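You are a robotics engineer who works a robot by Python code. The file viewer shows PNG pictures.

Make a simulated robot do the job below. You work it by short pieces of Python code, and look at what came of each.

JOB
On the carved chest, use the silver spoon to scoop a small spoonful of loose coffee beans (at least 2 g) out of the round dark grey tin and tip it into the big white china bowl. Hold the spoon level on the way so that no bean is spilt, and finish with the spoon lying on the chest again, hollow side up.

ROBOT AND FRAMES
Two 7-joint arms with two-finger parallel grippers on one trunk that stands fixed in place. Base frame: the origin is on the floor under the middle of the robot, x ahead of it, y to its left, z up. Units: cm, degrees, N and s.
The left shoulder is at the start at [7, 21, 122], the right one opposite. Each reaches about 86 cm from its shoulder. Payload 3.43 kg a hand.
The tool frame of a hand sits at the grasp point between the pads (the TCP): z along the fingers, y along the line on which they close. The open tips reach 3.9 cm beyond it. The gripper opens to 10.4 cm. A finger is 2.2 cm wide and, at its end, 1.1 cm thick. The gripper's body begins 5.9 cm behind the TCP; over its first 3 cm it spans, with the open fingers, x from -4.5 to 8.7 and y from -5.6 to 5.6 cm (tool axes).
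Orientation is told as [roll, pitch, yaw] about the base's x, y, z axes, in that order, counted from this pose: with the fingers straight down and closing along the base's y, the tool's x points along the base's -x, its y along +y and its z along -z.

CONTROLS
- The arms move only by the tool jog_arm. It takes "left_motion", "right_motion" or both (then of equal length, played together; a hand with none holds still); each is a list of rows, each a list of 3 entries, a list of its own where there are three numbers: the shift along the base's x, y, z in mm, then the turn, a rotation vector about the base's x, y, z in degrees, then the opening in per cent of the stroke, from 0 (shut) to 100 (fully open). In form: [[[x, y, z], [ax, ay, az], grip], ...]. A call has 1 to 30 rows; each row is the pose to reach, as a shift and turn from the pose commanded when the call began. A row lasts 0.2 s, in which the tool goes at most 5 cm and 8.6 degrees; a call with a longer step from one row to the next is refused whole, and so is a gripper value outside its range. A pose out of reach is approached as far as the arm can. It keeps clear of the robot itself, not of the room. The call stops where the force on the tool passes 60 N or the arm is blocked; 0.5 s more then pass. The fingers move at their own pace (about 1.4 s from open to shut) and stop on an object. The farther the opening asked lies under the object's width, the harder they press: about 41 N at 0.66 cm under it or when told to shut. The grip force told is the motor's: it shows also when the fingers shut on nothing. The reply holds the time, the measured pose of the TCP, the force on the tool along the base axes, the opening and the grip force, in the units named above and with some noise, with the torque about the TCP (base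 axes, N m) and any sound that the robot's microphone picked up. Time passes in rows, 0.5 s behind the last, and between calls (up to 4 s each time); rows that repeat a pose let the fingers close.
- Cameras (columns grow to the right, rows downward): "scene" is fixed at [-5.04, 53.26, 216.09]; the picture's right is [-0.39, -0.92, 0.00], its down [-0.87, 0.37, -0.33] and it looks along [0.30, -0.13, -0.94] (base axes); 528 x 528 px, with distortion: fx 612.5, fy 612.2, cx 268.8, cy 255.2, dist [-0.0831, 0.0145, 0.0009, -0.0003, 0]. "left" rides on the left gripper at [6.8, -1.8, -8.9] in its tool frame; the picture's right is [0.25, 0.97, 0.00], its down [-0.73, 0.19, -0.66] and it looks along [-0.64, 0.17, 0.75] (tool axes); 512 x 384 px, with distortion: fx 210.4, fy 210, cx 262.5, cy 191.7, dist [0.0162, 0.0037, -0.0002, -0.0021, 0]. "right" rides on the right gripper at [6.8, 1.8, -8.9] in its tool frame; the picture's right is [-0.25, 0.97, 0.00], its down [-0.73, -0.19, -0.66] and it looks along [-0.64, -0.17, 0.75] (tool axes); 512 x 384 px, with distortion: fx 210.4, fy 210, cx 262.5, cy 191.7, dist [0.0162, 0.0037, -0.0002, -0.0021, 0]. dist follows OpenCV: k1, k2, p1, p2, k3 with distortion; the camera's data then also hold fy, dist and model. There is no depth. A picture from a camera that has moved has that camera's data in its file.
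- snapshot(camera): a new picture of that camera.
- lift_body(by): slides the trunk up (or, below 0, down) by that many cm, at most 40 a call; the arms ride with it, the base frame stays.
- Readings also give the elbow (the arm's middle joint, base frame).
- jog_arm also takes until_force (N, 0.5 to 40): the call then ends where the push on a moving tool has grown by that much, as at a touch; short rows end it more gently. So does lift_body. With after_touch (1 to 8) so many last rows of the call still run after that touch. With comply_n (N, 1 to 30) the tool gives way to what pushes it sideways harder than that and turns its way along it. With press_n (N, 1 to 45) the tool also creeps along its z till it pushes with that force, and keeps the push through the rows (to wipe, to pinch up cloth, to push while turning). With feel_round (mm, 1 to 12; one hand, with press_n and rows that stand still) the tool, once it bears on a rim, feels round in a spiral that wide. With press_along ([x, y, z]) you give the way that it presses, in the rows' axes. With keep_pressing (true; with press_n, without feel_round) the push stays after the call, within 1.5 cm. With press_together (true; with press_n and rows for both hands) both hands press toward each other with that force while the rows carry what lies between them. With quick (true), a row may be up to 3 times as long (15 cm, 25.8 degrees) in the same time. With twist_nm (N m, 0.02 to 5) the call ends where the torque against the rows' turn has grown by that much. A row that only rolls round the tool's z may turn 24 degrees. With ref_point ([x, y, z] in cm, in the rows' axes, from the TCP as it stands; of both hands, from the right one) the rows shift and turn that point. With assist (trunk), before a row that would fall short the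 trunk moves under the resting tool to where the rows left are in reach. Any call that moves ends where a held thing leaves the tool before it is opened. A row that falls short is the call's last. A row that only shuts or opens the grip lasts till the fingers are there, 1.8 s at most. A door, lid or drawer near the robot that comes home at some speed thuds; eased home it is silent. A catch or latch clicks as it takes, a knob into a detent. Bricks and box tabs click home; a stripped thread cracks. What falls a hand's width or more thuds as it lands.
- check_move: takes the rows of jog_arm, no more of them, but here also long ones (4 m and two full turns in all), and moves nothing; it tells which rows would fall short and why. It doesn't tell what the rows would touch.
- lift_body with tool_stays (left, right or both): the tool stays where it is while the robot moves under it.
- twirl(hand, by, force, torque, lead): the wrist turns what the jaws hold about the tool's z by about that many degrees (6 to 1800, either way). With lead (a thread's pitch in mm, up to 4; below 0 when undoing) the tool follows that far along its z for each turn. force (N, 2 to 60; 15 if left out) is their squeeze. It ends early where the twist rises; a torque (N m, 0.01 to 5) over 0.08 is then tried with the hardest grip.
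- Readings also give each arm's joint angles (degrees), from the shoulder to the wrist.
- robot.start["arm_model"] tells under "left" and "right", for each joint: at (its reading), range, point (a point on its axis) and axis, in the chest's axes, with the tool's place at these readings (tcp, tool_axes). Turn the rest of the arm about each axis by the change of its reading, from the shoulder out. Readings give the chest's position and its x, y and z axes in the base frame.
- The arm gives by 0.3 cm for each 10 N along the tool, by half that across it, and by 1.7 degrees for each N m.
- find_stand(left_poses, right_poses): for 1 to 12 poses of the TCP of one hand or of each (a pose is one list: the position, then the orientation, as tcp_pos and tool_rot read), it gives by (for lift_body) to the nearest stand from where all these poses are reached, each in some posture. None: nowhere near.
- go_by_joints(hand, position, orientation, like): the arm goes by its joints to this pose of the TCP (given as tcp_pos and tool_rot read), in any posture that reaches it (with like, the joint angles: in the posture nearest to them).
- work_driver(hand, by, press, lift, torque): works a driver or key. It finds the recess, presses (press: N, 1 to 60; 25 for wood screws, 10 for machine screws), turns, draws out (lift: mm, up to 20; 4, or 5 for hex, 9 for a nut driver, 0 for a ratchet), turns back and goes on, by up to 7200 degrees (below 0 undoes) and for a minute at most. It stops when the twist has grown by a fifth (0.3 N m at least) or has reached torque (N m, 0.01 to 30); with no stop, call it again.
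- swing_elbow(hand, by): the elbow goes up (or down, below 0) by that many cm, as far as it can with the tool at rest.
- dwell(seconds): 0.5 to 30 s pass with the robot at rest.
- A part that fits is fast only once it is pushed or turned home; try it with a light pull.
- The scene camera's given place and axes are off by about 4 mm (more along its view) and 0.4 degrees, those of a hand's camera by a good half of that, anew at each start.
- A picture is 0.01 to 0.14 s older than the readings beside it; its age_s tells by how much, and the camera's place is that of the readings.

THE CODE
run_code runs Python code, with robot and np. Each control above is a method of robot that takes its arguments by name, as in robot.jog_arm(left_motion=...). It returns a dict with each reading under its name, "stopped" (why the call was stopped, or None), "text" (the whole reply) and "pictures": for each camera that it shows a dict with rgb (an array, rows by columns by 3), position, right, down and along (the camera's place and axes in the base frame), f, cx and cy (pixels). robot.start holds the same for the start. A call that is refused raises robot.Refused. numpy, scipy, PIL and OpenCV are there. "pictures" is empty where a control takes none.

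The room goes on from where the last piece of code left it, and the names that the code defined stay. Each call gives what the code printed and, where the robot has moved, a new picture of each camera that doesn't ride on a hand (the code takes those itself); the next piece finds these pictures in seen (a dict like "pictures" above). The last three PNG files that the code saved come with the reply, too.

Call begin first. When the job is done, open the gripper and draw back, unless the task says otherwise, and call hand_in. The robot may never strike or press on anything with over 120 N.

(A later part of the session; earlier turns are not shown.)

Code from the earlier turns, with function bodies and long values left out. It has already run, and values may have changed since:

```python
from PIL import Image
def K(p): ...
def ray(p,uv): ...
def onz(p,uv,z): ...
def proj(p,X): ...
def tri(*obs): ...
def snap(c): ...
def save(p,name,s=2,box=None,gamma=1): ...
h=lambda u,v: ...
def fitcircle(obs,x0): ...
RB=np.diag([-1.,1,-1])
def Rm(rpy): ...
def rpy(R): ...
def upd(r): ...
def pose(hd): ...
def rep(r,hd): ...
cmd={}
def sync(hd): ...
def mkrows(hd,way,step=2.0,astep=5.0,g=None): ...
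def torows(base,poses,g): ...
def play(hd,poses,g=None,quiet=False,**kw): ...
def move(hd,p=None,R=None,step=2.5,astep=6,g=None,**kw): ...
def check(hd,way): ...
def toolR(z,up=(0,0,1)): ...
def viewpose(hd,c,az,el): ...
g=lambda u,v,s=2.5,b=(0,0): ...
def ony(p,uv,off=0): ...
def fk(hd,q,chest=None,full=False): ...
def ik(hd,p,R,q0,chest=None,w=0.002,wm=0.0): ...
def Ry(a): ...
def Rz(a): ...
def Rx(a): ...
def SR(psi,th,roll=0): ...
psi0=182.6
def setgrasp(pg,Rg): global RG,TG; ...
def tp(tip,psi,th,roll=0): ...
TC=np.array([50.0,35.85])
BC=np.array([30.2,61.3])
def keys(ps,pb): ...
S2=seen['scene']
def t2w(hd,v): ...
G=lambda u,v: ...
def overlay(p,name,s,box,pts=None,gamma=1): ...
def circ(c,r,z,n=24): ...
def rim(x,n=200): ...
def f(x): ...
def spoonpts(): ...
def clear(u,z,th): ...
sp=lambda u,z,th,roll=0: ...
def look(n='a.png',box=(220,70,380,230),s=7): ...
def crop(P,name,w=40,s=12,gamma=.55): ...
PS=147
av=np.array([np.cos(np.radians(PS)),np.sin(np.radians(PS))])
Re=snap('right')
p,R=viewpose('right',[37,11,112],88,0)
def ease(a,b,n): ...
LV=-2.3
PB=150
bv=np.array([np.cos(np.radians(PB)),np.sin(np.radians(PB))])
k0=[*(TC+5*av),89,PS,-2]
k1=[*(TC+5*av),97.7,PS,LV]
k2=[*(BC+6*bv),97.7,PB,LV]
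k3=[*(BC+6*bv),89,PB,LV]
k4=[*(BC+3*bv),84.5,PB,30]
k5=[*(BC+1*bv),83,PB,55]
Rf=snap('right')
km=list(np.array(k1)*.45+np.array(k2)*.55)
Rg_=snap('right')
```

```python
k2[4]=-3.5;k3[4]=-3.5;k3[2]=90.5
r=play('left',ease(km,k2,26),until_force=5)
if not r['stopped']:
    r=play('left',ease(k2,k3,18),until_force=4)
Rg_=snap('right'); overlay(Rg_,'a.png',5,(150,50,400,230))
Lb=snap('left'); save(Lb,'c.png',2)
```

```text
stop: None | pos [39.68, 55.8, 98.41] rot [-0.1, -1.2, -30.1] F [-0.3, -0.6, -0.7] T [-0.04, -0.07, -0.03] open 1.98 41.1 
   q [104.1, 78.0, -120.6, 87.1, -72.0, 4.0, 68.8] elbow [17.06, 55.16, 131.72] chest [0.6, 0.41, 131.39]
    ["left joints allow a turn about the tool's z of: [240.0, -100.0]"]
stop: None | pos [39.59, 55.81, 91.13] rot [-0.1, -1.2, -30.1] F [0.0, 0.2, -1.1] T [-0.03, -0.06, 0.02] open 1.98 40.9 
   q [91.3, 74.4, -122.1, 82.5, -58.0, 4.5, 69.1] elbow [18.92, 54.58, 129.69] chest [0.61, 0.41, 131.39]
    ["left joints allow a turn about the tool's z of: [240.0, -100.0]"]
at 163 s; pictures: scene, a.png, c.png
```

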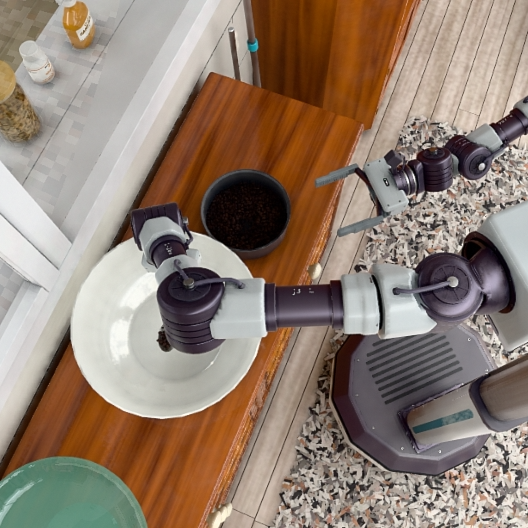

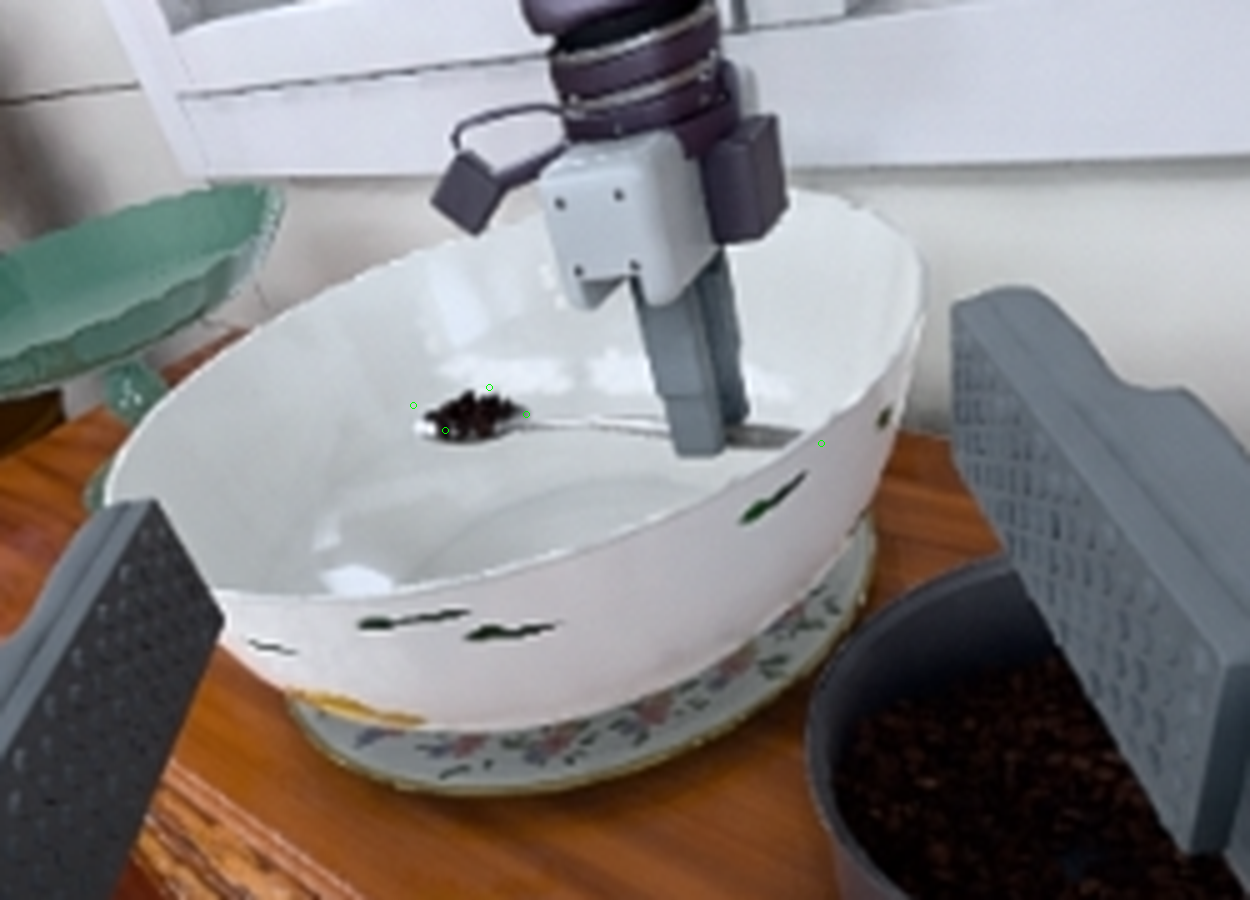

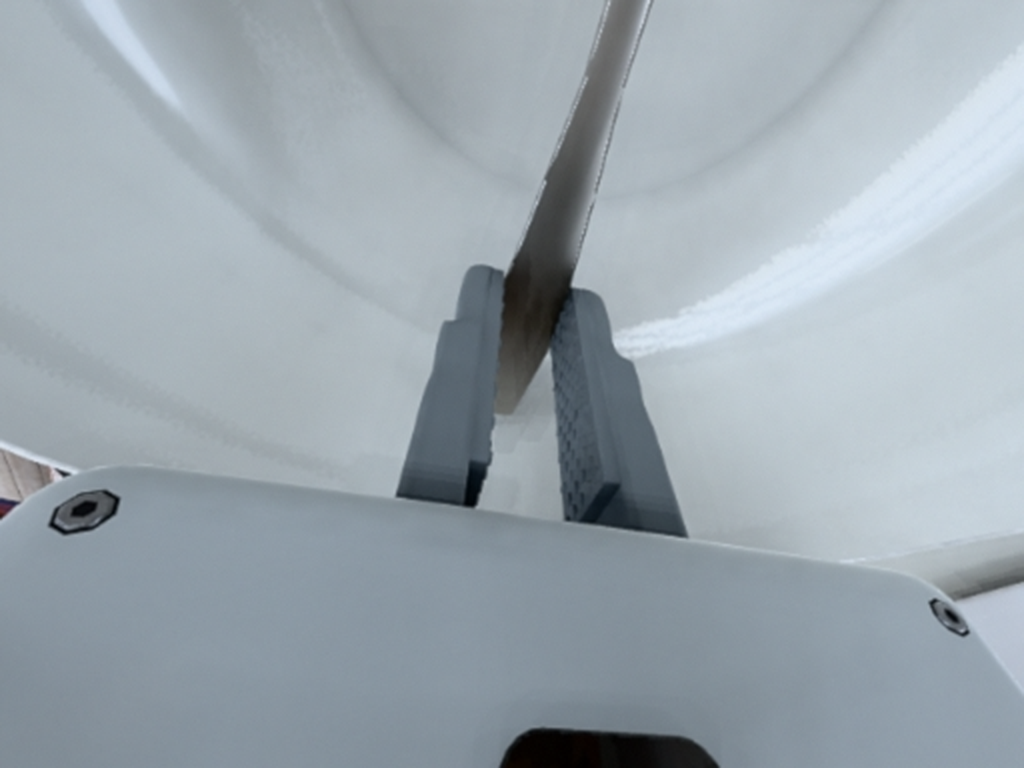

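```python
k4=[*(BC+3*bv),84.3,PB,22]; k5=[*(BC+1*bv),83.2,PB,56]
check('left',ease(k3,k4,4)+ease(k4,k5,5))
r=play('left',ease(k3,k4,20),until_force=4)
if not r['stopped']:
    r=play('left',ease(k4,k5,26),until_force=4)
Rg_=snap('right'); overlay(Rg_,'a.png',5,(150,30,400,230))
save(snap('scene'),'b.png',4,(60,170,300,430))
```

```text
every row is in reach
stop: None | pos [40.67, 55.16, 92.28] rot [-0.1, -26.7, -30.3] F [-0.2, -0.2, -0.9] T [0.01, -0.03, -0.02] open 1.98 40.7 
   q [85.7, 87.8, -119.3, 88.2, -32.5, 13.4, 63.4] elbow [10.9, 56.38, 129.0] chest [0.56, 0.42, 131.39]
    ["left joints allow a turn about the tool's z of: [230.0, -100.0]"]
stop: None | pos [36.23, 57.66, 98.34] rot [0.2, -60.7, -30.3] F [-0.3, -0.6, -1.3] T [0.0, -0.02, 0.02] open 1.98 41.4 
   q [91.0, 102.1, -137.6, 84.5, 10.1, 41.1, 66.7] elbow [1.48, 56.37, 128.46] chest [0.4, 0.33, 131.12]
    ["left joints allow a turn about the tool's z of: [250.0, -150.0]"]
at 173 s; pictures: scene, a.png, b.png
```

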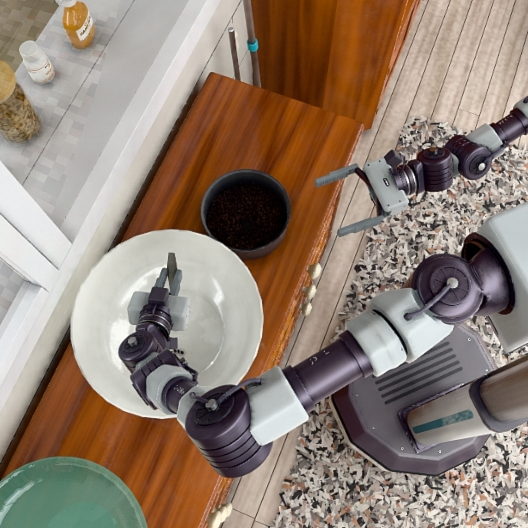

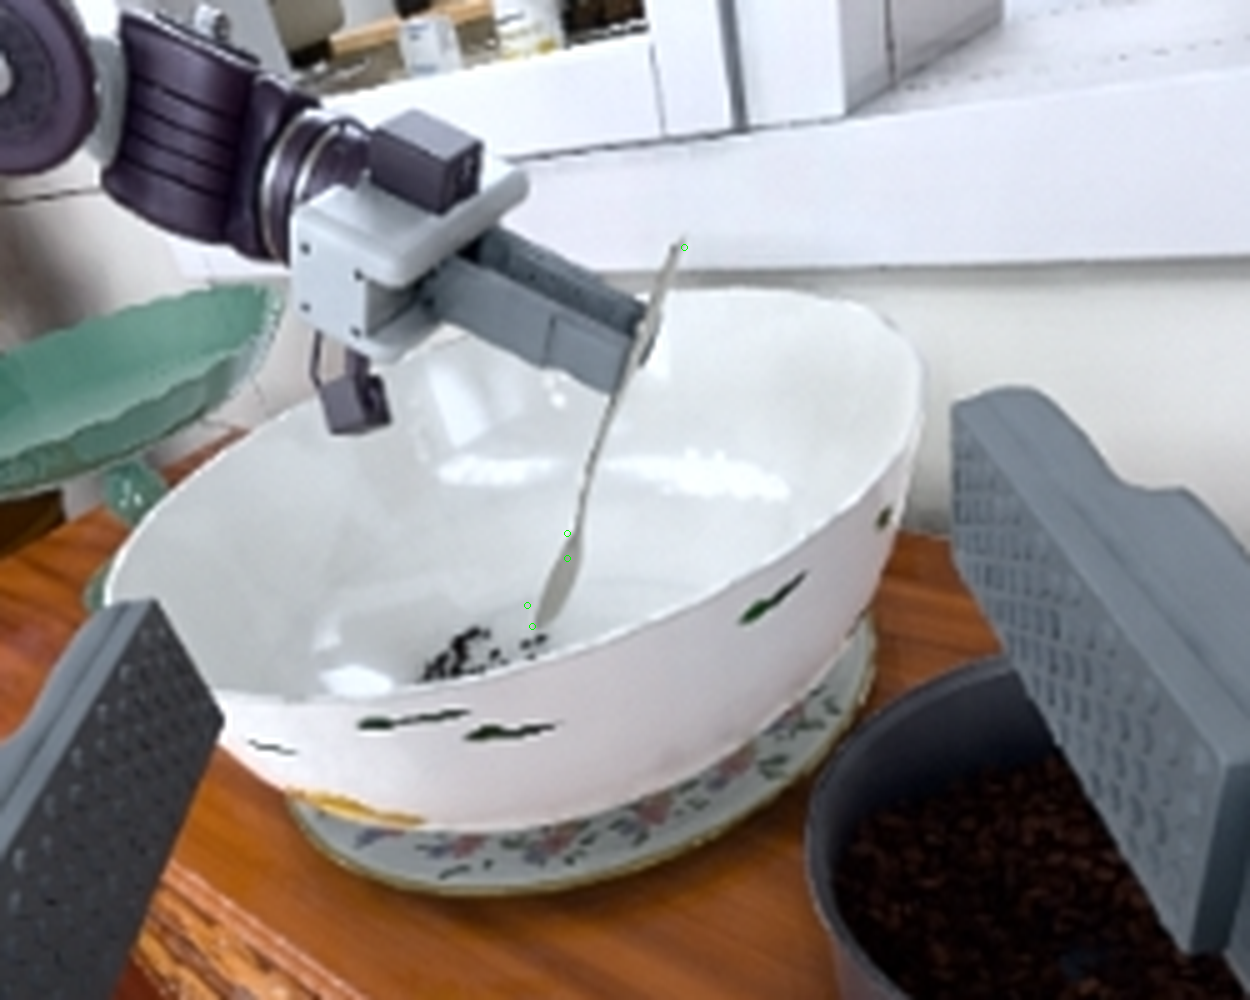

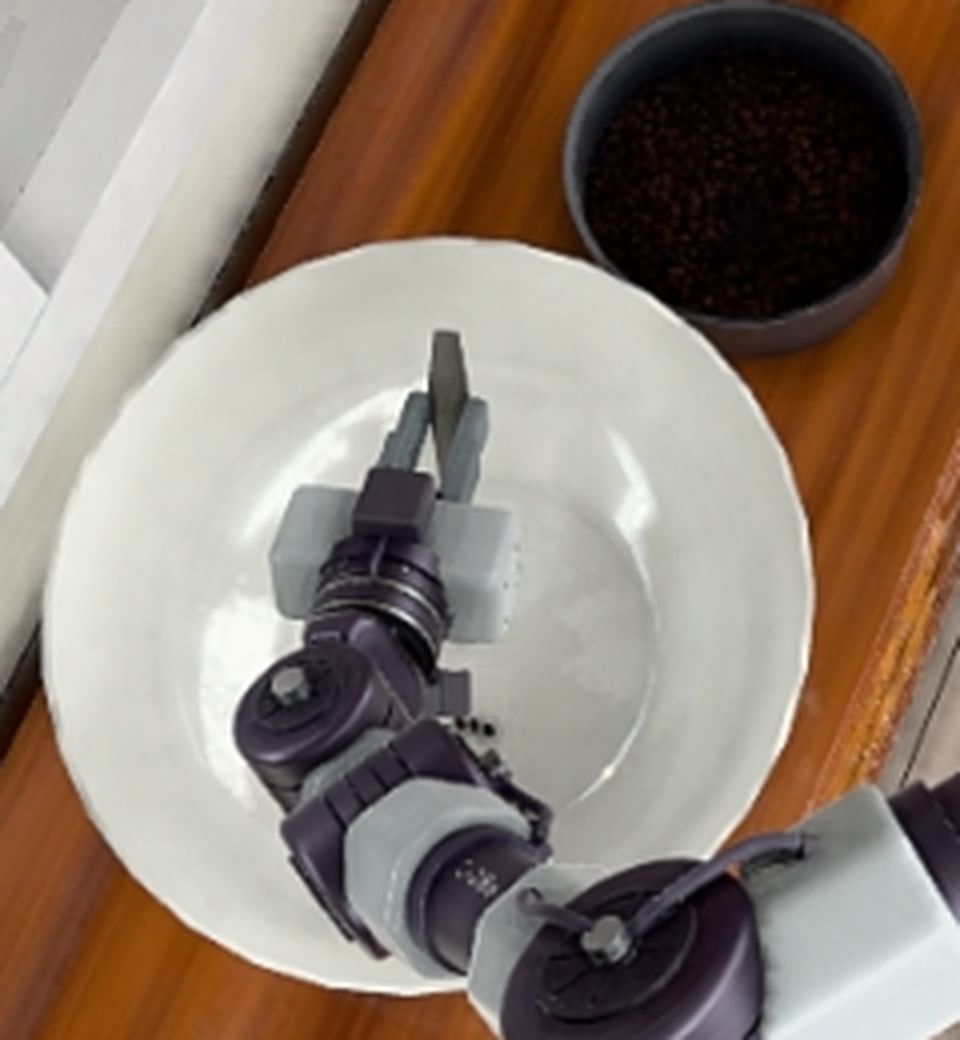

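```python
k6=[*(BC+4*bv),90,PB,25]; k7=[*(BC+8*bv),98,PB,0]; k8=[*(BC+20*bv),99.5,PB,0]
check('left',ease(k5,k6,4)+ease(k6,k7,4)+ease(k7,k8,4))
r=play('left',ease(k5,k6,14)+ease(k6,k7,14))
save(snap('scene'),'b.png',8,(130,290,230,390))
```

```text
every row is in reach
stop: None | pos [37.95, 56.95, 99.82] rot [-0.1, -4.9, -29.8] F [0.2, 0.3, 0.0] T [-0.04, -0.05, 0.01] open 1.98 40.9 
   q [83.7, 84.7, -91.2, 88.5, -77.9, 1.7, 64.0] elbow [13.31, 56.39, 129.97] chest [0.48, 0.35, 131.15]
    ["left joints allow a turn about the tool's z of: [230.0, -110.0]"]
at 178 s; pictures: scene, b.png
```

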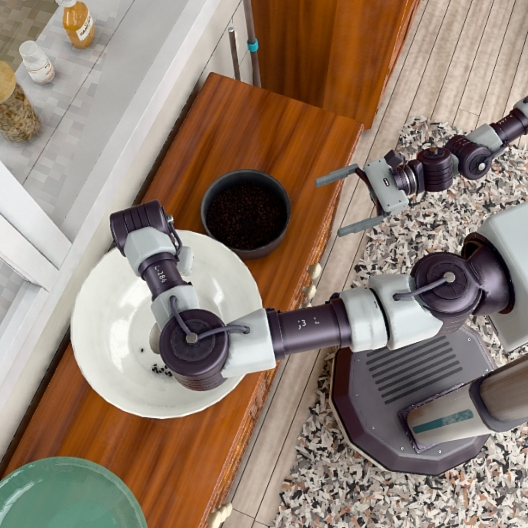

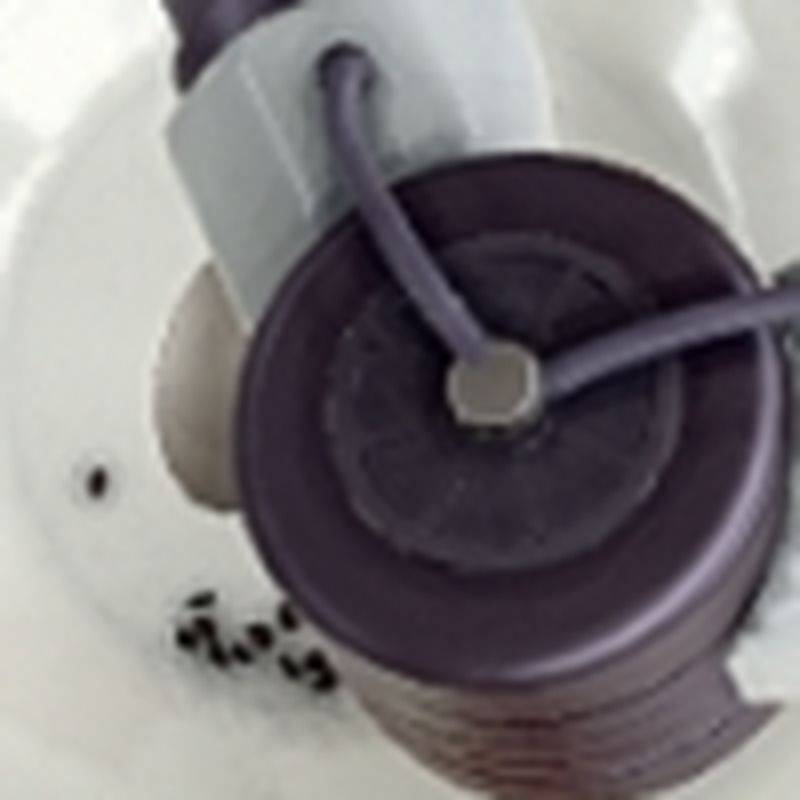

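```python
k8=[*(BC+24*bv),101,PB+5,-5]
c=check('left',ease(k7,k8,5))
if 'every row' in c['text']:
    r=play('left',ease(k7,k8,20))
Lc=snap('left'); save(Lc,'a.png',2.5)
```

```text
every row is in reach
stop: None | pos [24.86, 66.08, 101.28] rot [-0.2, 0.4, -24.9] F [0.2, 0.2, -0.9] T [-0.02, -0.06, 0.01] open 1.98 40.4 
   q [76.7, 99.2, -86.8, 83.6, -80.6, 3.0, 49.9] elbow [4.41, 56.64, 132.22] chest [0.29, 0.28, 131.74]
    ["left joints allow a turn about the tool's z of: [220.0, -120.0]"]
at 183 s; pictures: scene, a.png
```

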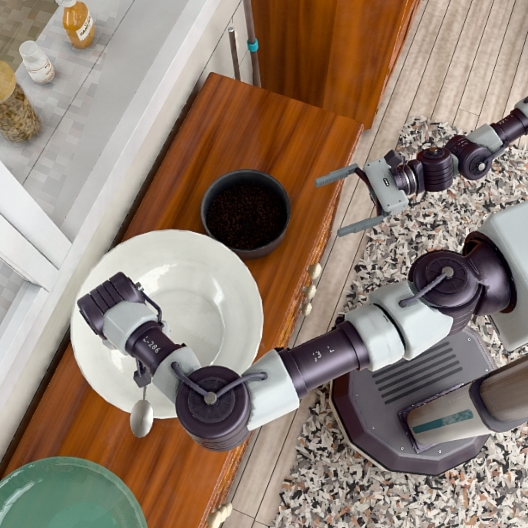

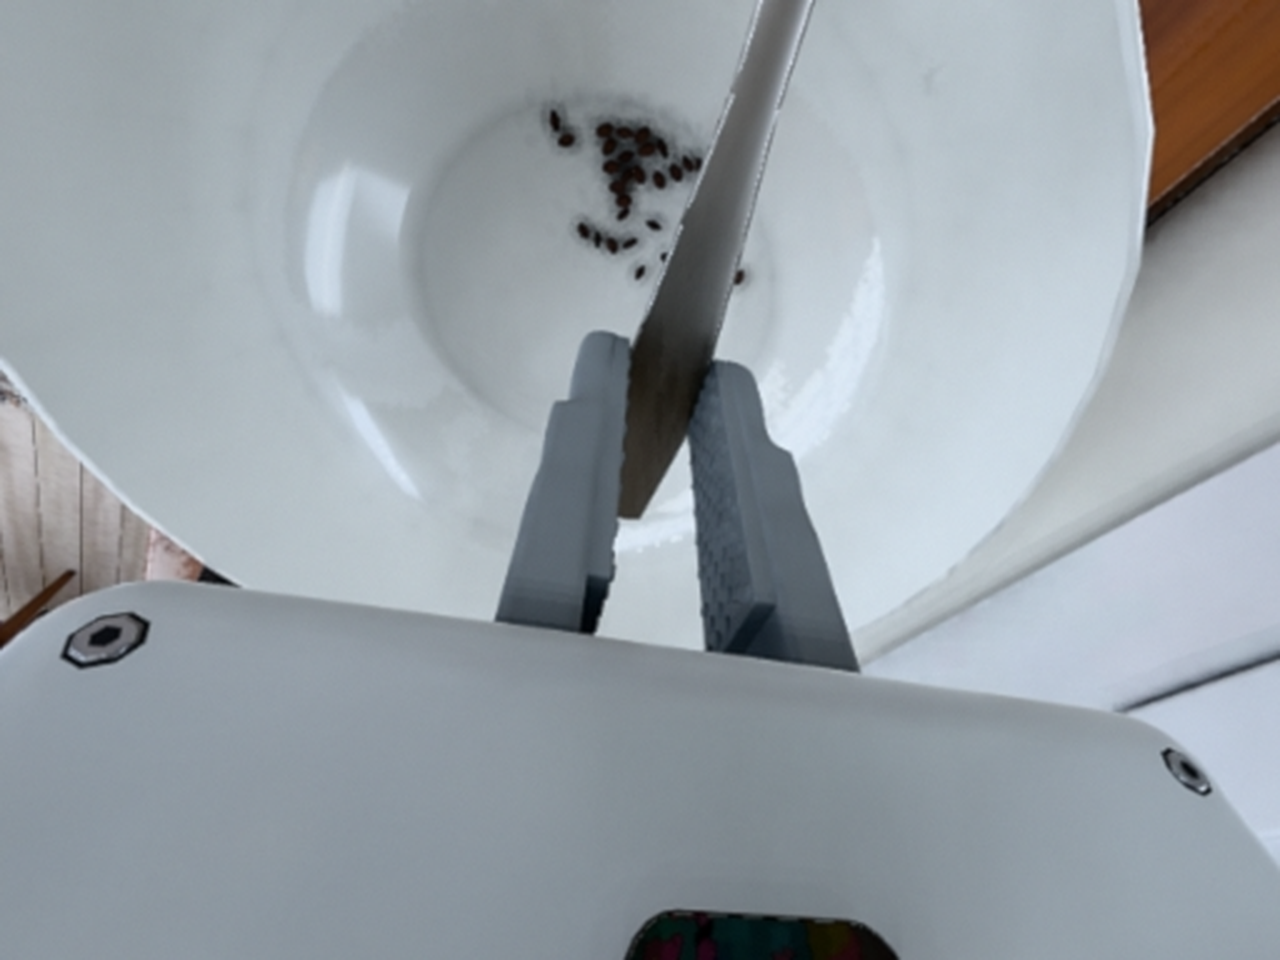

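```python
nv=np.array([bv[1],-bv[0]])
k9=[*(BC+21*bv+5*nv),99.5,PB+5,-5]
c=check('left',ease(k8,k9,5))
if 'every row' in c['text']:
    r=play('left',ease(k8,k9,10))
Ld=snap('left'); save(Ld,'a.png',2.5); save(Ld,'b.png',10,(170,0,290,110)); save(Lc,'c.png',10,(205,30,315,125))
```

```text
every row is in reach
stop: None | pos [29.81, 68.9, 99.61] rot [0.0, 0.3, -24.8] F [1.2, -0.5, -0.6] T [-0.01, -0.1, 0.0] open 1.98 40.8 
   q [75.0, 88.5, -85.3, 65.2, -80.5, 3.6, 42.1] elbow [10.94, 56.54, 130.7] chest [0.31, 0.29, 131.74]
    ["left joints allow a turn about the tool's z of: [210.0, -130.0]"]
at 185 s; pictures: scene, a.png, b.png, c.png
```

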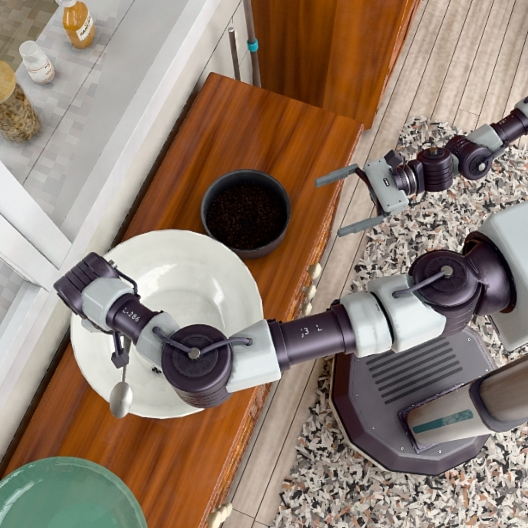

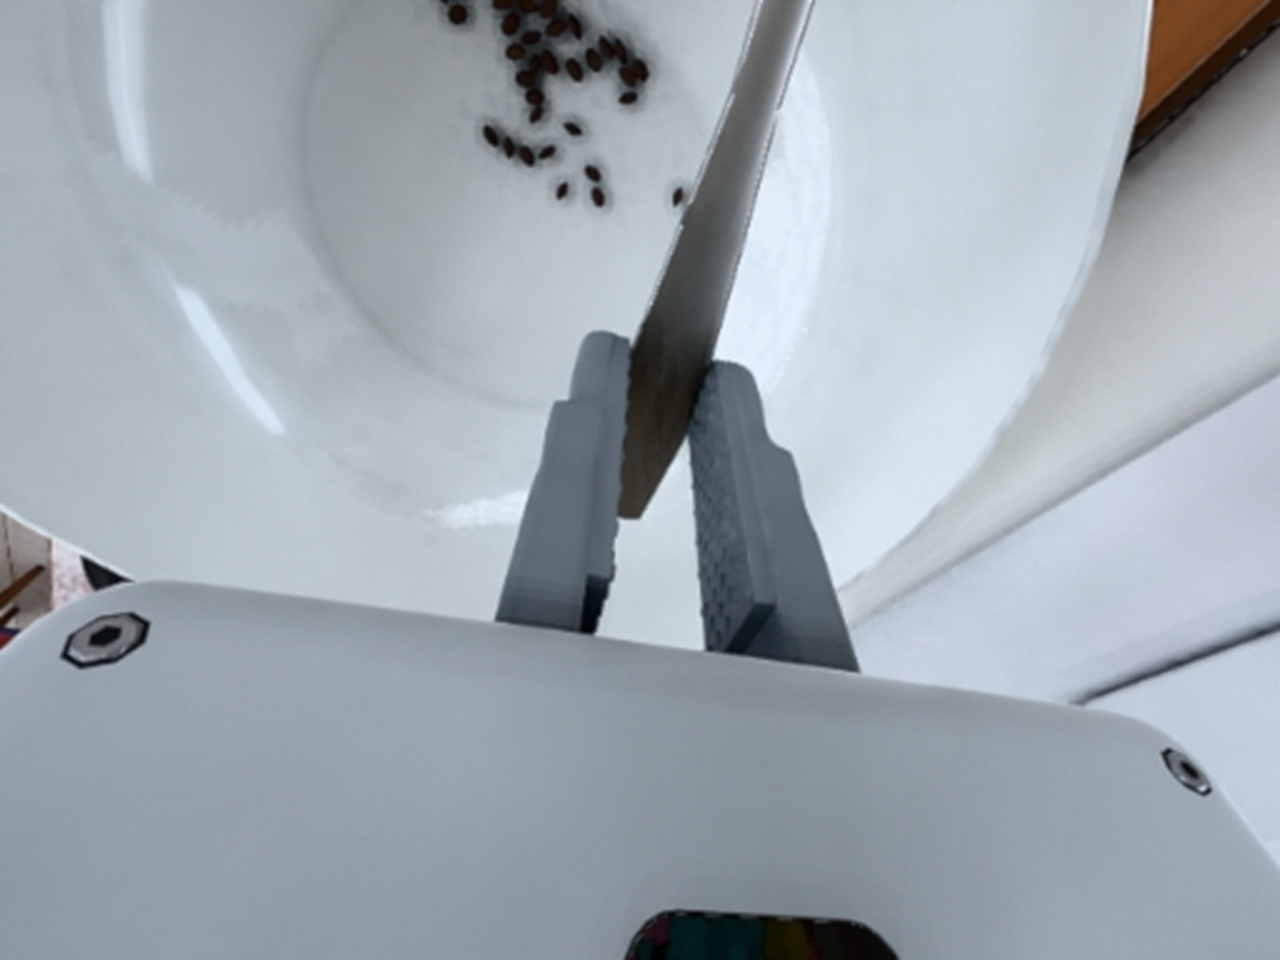

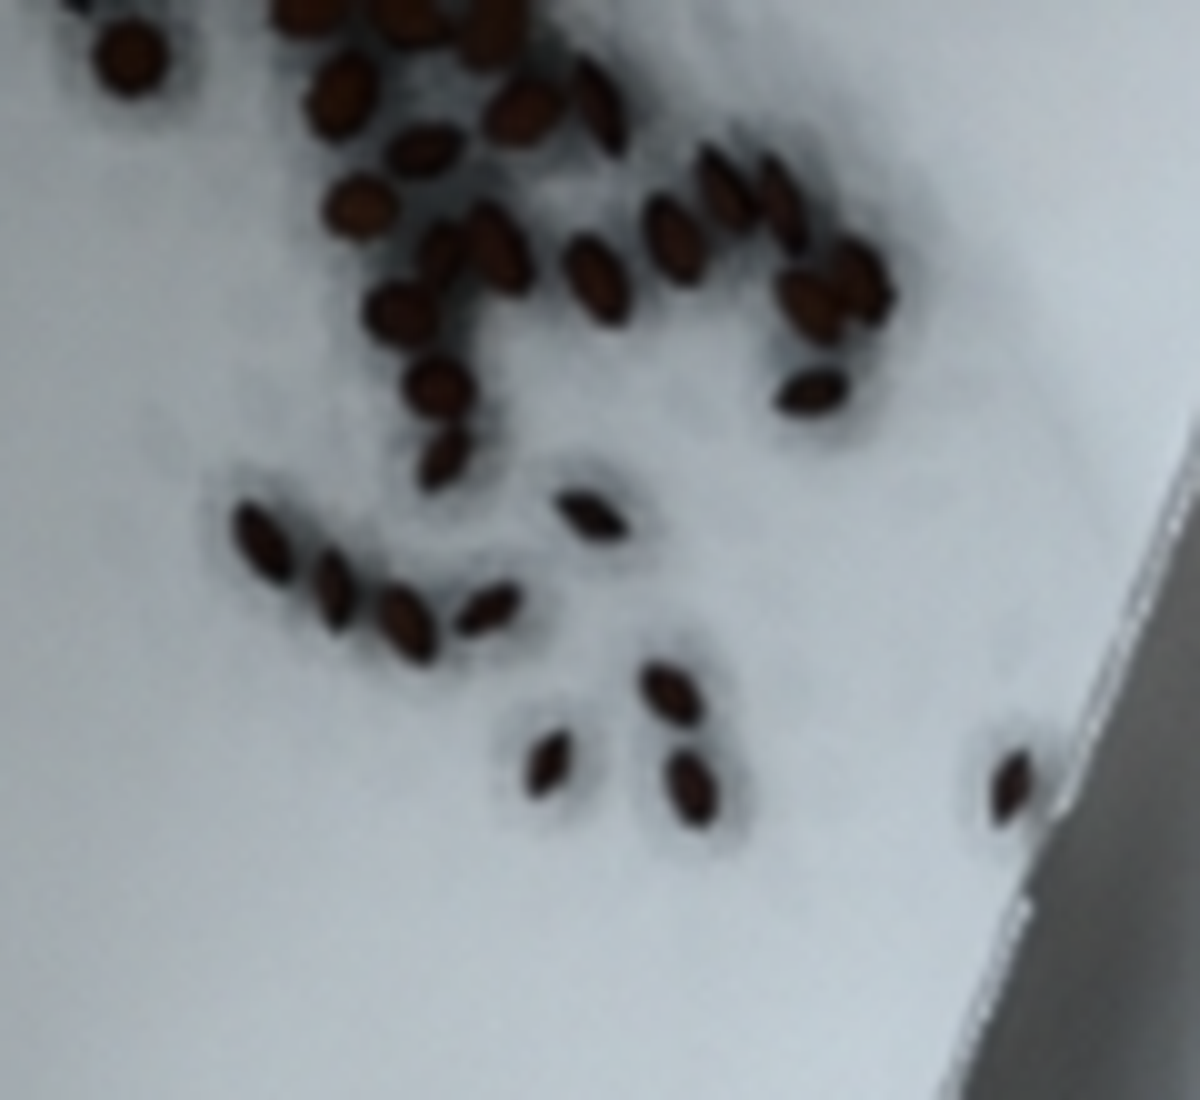

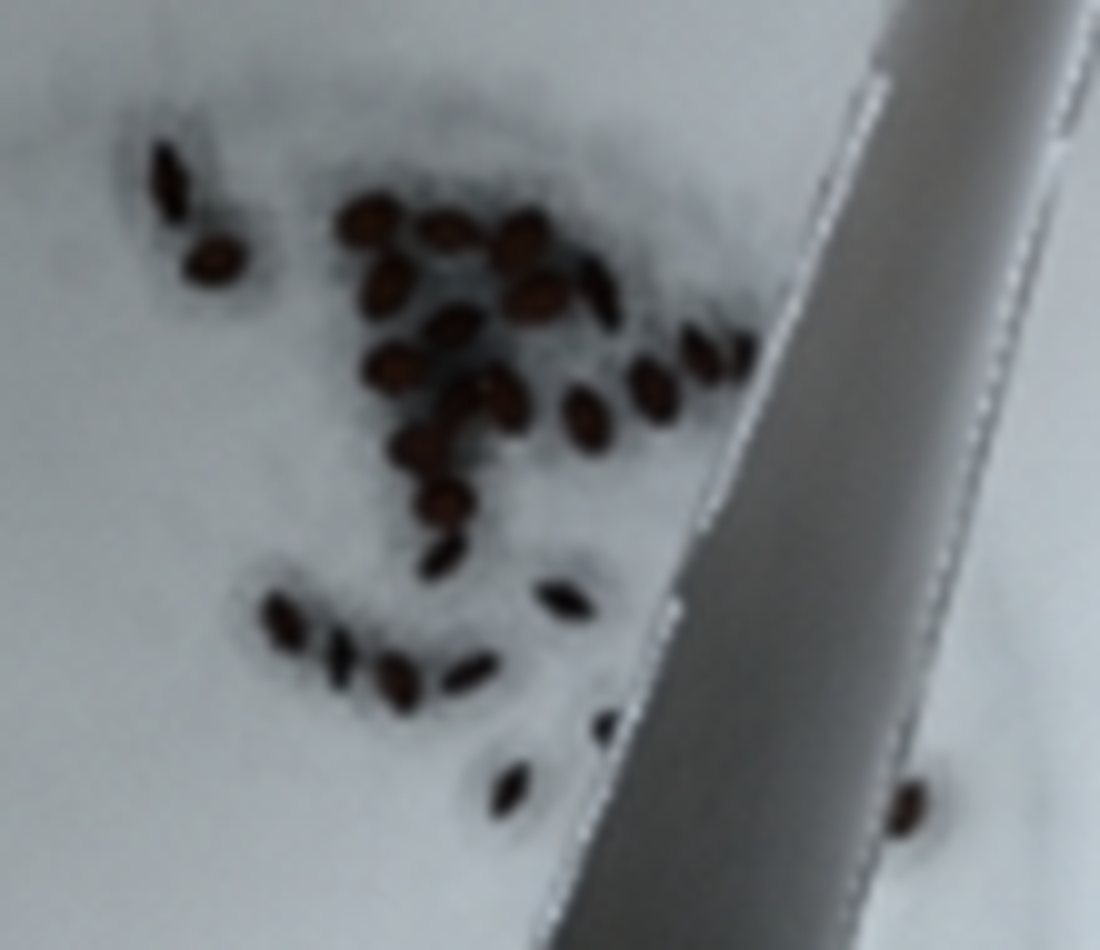

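```python
X,e=tri((Lc,g(282,622,10,(205,30))),(Ld,g(263,542,10,(170,0)))); print(X,e,'bean length',np.linalg.norm(onz(Ld,g(238,503,10,(170,0)),X[2])-onz(Ld,g(290,583,10,(170,0)),X[2])))
p,R=viewpose('right',[50,-15,114],65,0)
check('right',[(p,R)])
r=move('right',p,R,step=2,astep=3)
ka=[*(BC+6*bv),99,PB,-3]; kb=[46,34,100,165,-2]; kc=[48.5,16.4,107,psi0,0]
c=check('left',ease(k9,ka,4)+ease(ka,kb,6)+ease(kb,kc,6))
if 'every row' in c['text']:
    r=play('left',ease(k9,ka,16)+ease(ka,kb,24)+ease(kb,kc,20))
```

```text
[25.49 61.8  79.78] [0.06, 0.06] bean length 0.8756927308898368
every row is in reach
stop: None | pos [52.12, -6.27, 107.47] rot [63.4, 89.7, -51.4] F [0.6, -0.5, -0.4] T [0.02, -0.01, -0.02] open 10.41 0.0 
   q [64.6, 51.0, -107.3, 106.9, 26.2, 12.8, -116.4] elbow [28.75, -46.91, 120.21] chest [0.35, 0.26, 131.68]
    ["right joints allow a turn about the tool's z of: [300.0, -60.0]"]
every row is in reach
stop: None | pos [65.48, 17.27, 108.79] rot [0.0, -4.7, 2.5] F [0.9, -0.8, -0.6] T [0.02, -0.03, -0.01] open 1.98 41.2 
   q [104.5, 13.3, -118.1, 57.1, -72.9, 21.7, 137.3] elbow [41.6, 26.66, 138.82] chest [0.57, -0.13, 131.77]
    ["left joints allow a turn about the tool's z of: [330.0, -40.0]"]
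at 203 s; pictures: scene
```

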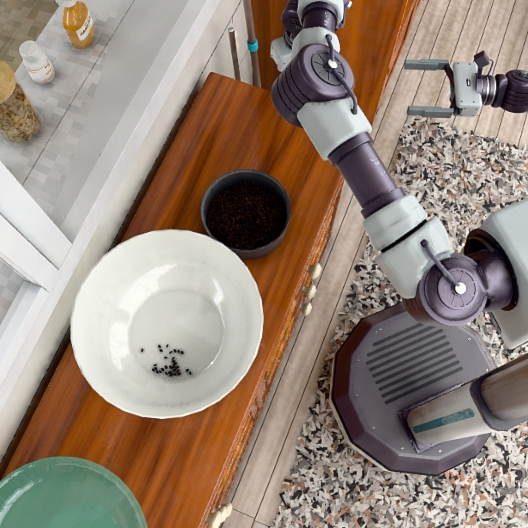

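```python
r=upd(robot.lift_body(by=-22)); sync('left');sync('right'); rep(r,'left')
w=tp([51.7,16.5,81.2],psi0,-2)
check('left',[w,tp([51.7,16.5,79.2],psi0,-2)])
r=play('left',mkrows('left',[w],0.6,1))
Rh=snap('right'); overlay(Rh,'a.png',6,(180,30,360,160))
```

```text
stop: None | pos [65.26, 17.23, 86.82] rot [0.0, -4.6, 2.5] F [-1.2, 0.4, -0.6] T [-0.01, -0.05, -0.03] open 1.98 41.4 
   q [104.8, 13.1, -119.7, 57.2, -71.7, 22.7, 137.8] elbow [41.84, 26.66, 117.08] chest [0.46, -0.12, 109.91]
every row is in reach
stop: None | pos [68.83, 17.24, 82.3] rot [0.1, -2.9, 2.6] F [0.2, 1.3, -0.8] T [0.01, -0.06, 0.0] open 1.98 40.9 
   q [96.1, 0.0, -136.1, 28.6, -66.8, 40.8, 128.7] elbow [42.18, 18.9, 111.24] chest [0.48, -0.14, 109.9]
    ["left joints allow a turn about the tool's z of: [310.0, -50.0]"]
at 209 s; pictures: scene, a.png
```

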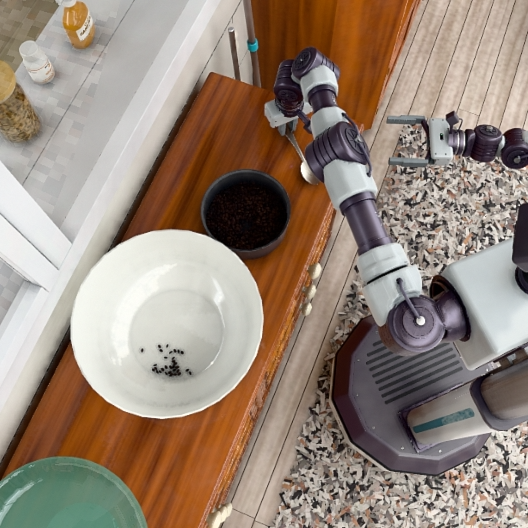

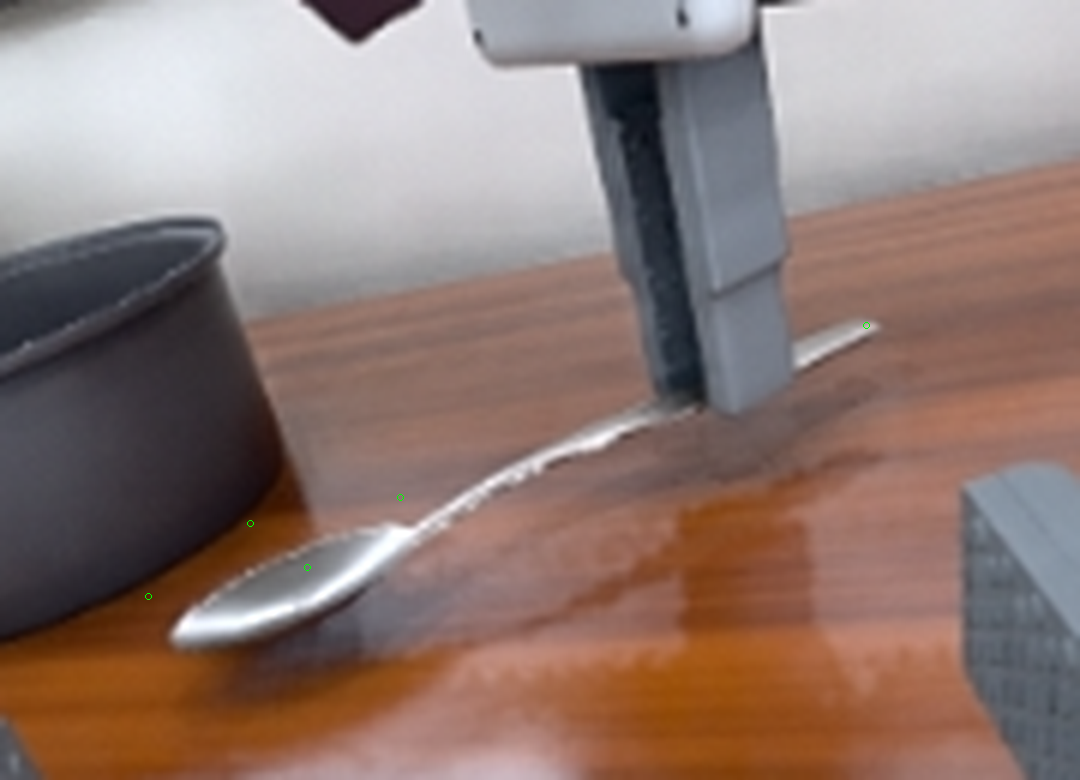

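```python
Rp=SR(psi0,-3.3)@RG
check('left',[([68.5,17.25,81.5],Rp),([68.5,17.25,80.4],Rp)])
r=move('left',[68.5,17.25,81.4],Rp,step=0.3,astep=0.5)
r=move('left',[68.5,17.25,80.4],Rp,step=0.08,until_force=2.5)
Rh=snap('right'); save(Rh,'a.png',6,(180,30,360,160))
```

```text
every row is in reach
stop: None | pos [68.47, 17.25, 81.27] rot [-0.2, -1.4, 2.4] F [0.1, -0.2, -0.2] T [0.05, -0.05, 0.0] open 1.98 41.4 
   q [94.7, -1.5, -140.5, 26.1, -65.1, 45.8, 129.3] elbow [42.32, 18.01, 109.87] chest [0.49, -0.16, 109.9]
    ["left joints allow a turn about the tool's z of: [310.0, -50.0]"]
!! stopped/short 0.44
stop: stopped in row 11 (left hand): the force on the tool changed by as much as was asked; the commanded pose now lies on the row's line, as far along as the tool got | pos [68.52, 17.2, 80.84] rot [-0.2, -1.4, 2.4] F [0.0, -0.6, -0.5] T [0.0, 0.0, 0.0] open 1.98 40.9 
   q [93.9, -1.8, -141.6, 25.4, -64.1, 46.5, 129.8] elbow [42.77, 17.98, 109.62] chest [0.47, -0.15, 109.9]
    ["left joints allow a turn about the tool's z of: [310.0, -40.0]", "stopped in row 11 (left hand): the force on the tool changed by as much as was asked; the commanded pose now lies on the row's line, as far along as the tool got"]
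at 213 s; pictures: scene, a.png
```

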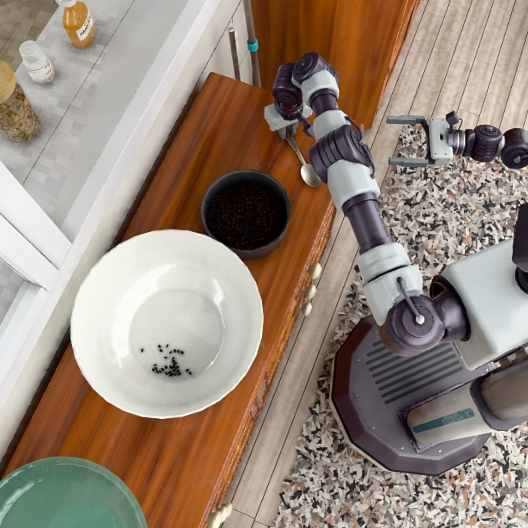

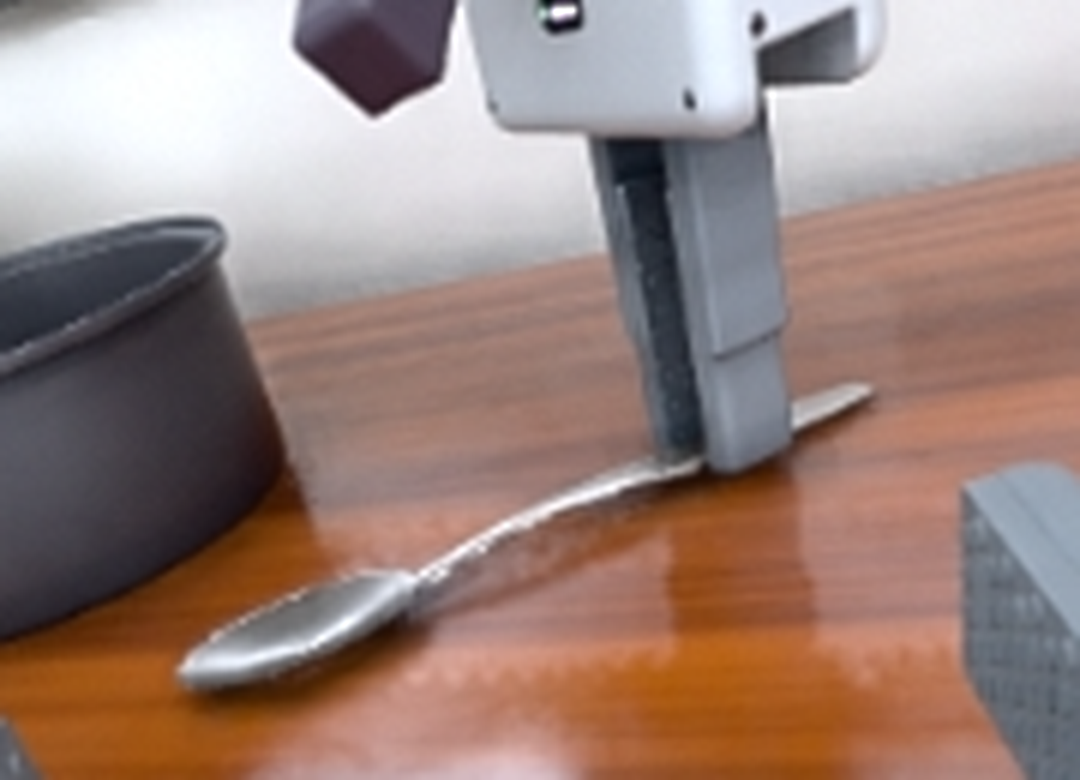

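```python
r=play('left',[cmd['left']]*3,g=29)
p,R=cmd['left']
r=move('left',p+[-0.5,0,4],step=0.6)
Rh=snap('right'); save(Rh,'a.png',6,(180,30,360,160))
r=move('left',[57,17,93],Rz(2.6)@Ry(-6)@RB,step=1.5,g=100)
Le=snap('left'); save(Le,'b.png',2.5)
```

```text
stop: None | pos [68.58, 17.29, 80.86] rot [-0.1, -1.3, 2.4] F [0.8, -0.3, -0.2] T [0.01, 0.02, -0.01] open 2.98 0.0 
   q [93.8, -2.0, -142.3, 25.2, -63.7, 47.1, 130.2] elbow [42.56, 17.83, 109.3] chest [0.47, -0.16, 109.9]
    ["left joints allow a turn about the tool's z of: [310.0, -40.0]"]
stop: None | pos [68.0, 17.35, 84.79] rot [0.0, -1.4, 2.4] F [-0.8, 0.7, 0.4] T [0.03, 0.01, -0.02] open 2.98 0.0 
   q [98.8, -0.1, -136.4, 29.5, -70.3, 43.4, 126.8] elbow [42.05, 18.7, 113.02] chest [0.46, -0.16, 109.9]
    ["left joints allow a turn about the tool's z of: [310.0, -50.0]"]
stop: None | pos [56.85, 17.17, 93.0] rot [-0.2, -6.1, 2.7] F [-0.1, 0.5, -0.2] T [-0.04, 0.04, 0.01] open 10.4 0.1 
   q [117.4, 24.6, -116.8, 91.4, -72.0, 18.6, 157.9] elbow [37.25, 33.23, 123.47] chest [0.41, -0.09, 109.9]
    ["left joints allow a turn about the tool's z of: [340.0, -10.0]"]
at 219 s; pictures: scene, a.png, b.png
```

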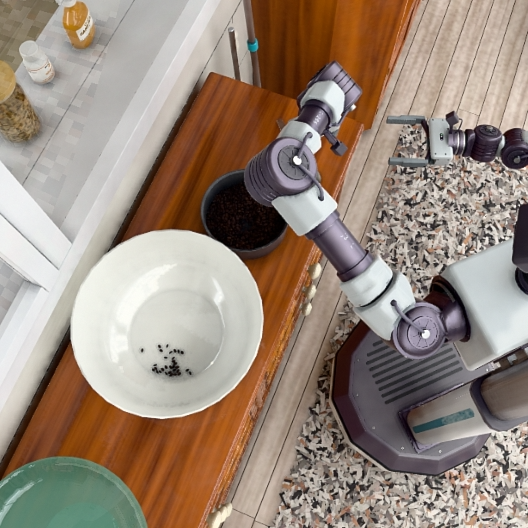

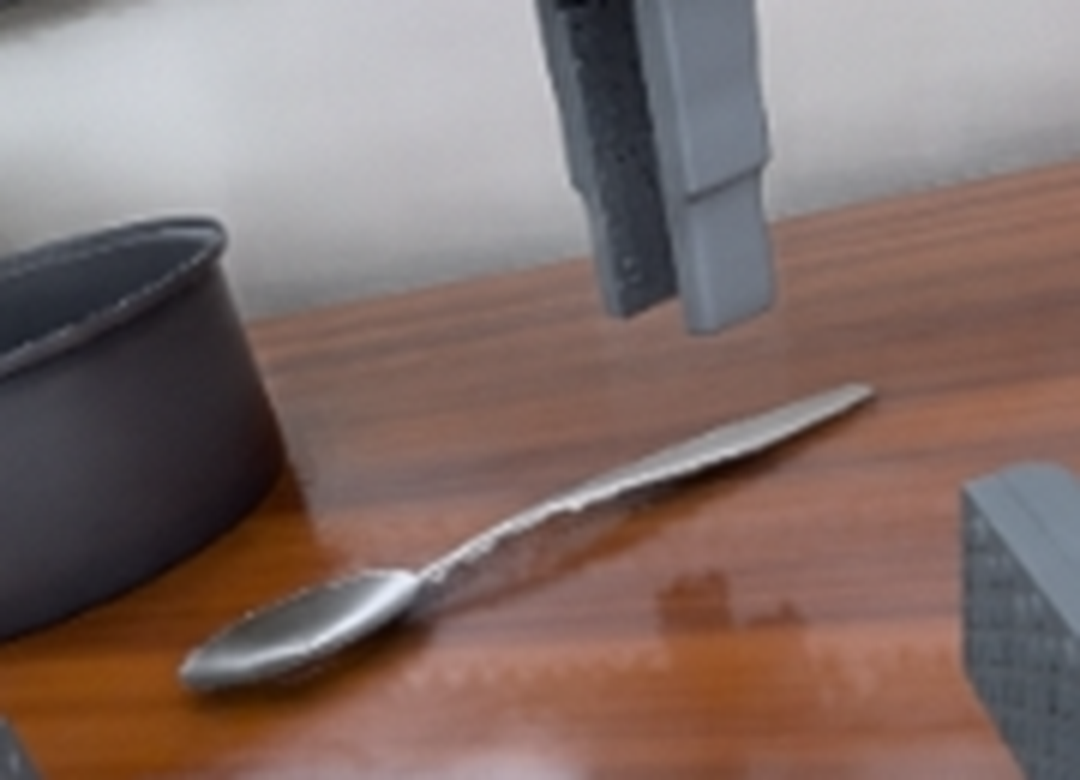

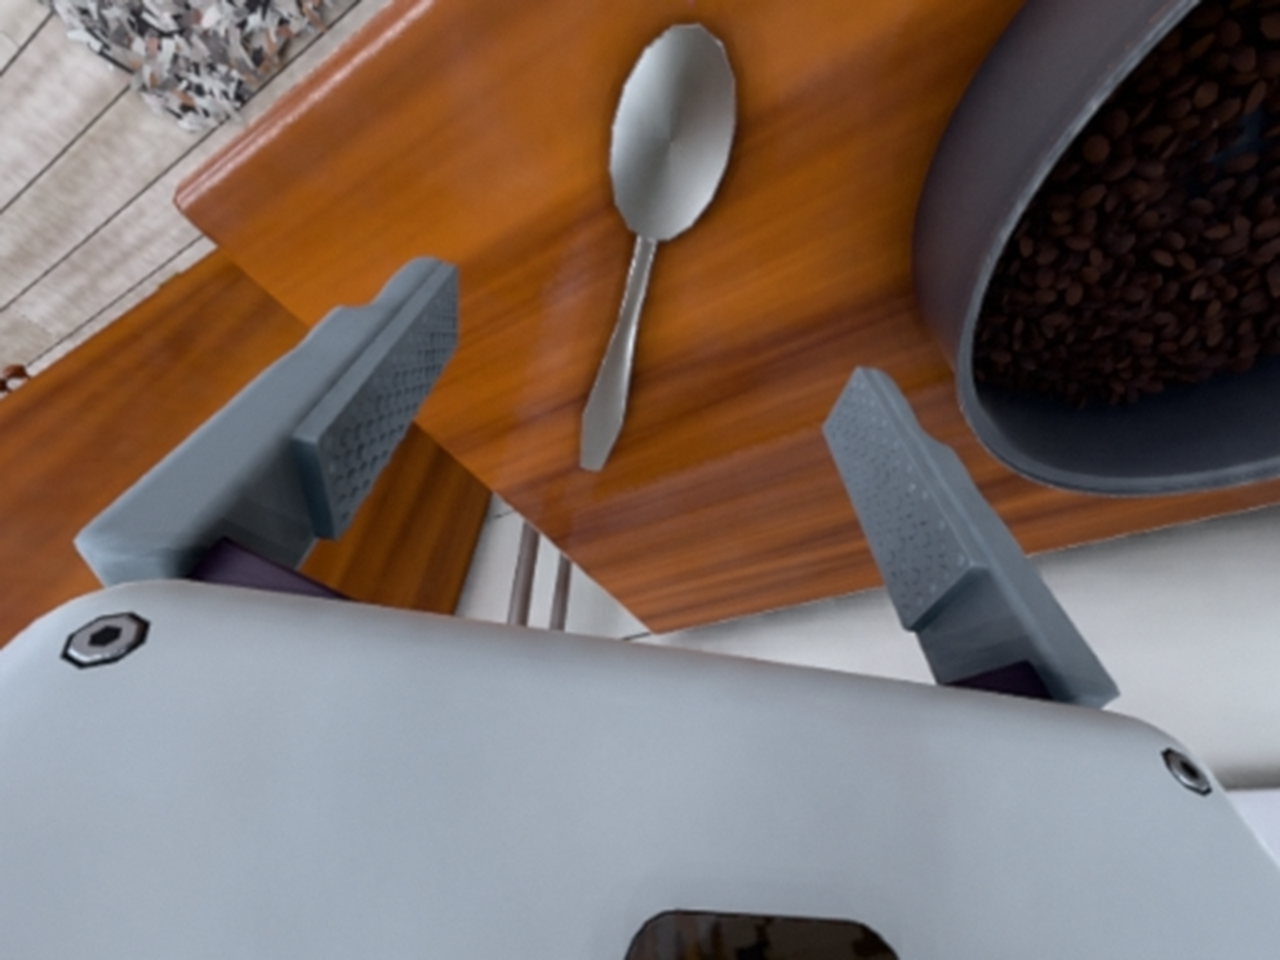

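```python
r=upd(robot.lift_body(by=22)); sync('left');sync('right'); rep(r,'left')
r=move('left',[54,20,116],Rz(-8)@Ry(-6)@RB,step=1.5)
Sf=snap('scene'); Lf=snap('left'); Rf=snap('right')
a=np.concatenate([S2['rgb'][60:440,50:370],Sf['rgb'][60:440,50:370]],1)
Image.fromarray(a).resize((1440,855),Image.LANCZOS).save('a.png'); save(Lf,'b.png',2.5); save(Rf,'c.png',2.5)
```

```text
stop: None | pos [56.88, 17.27, 114.94] rot [-0.1, -6.0, 2.7] F [0.4, 0.2, -0.2] T [0.05, 0.03, 0.03] open 10.4 0.1 
   q [117.9, 24.6, -117.6, 91.9, -71.3, 19.0, 158.3] elbow [37.26, 33.19, 145.9] chest [0.51, -0.08, 131.88]
stop: None | pos [54.14, 19.89, 116.12] rot [0.4, -6.2, -8.1] F [-0.2, -0.8, 0.3] T [-0.01, -0.06, -0.04] open 10.4 0.2 
   q [121.1, 30.8, -117.7, 100.2, -71.6, 18.4, 149.3] elbow [35.01, 36.81, 146.53] chest [0.46, -0.05, 131.89]
    ["left joints allow a turn about the tool's z of: [330.0, -20.0]"]
at 223 s; pictures: scene, a.png, b.png, c.png
```

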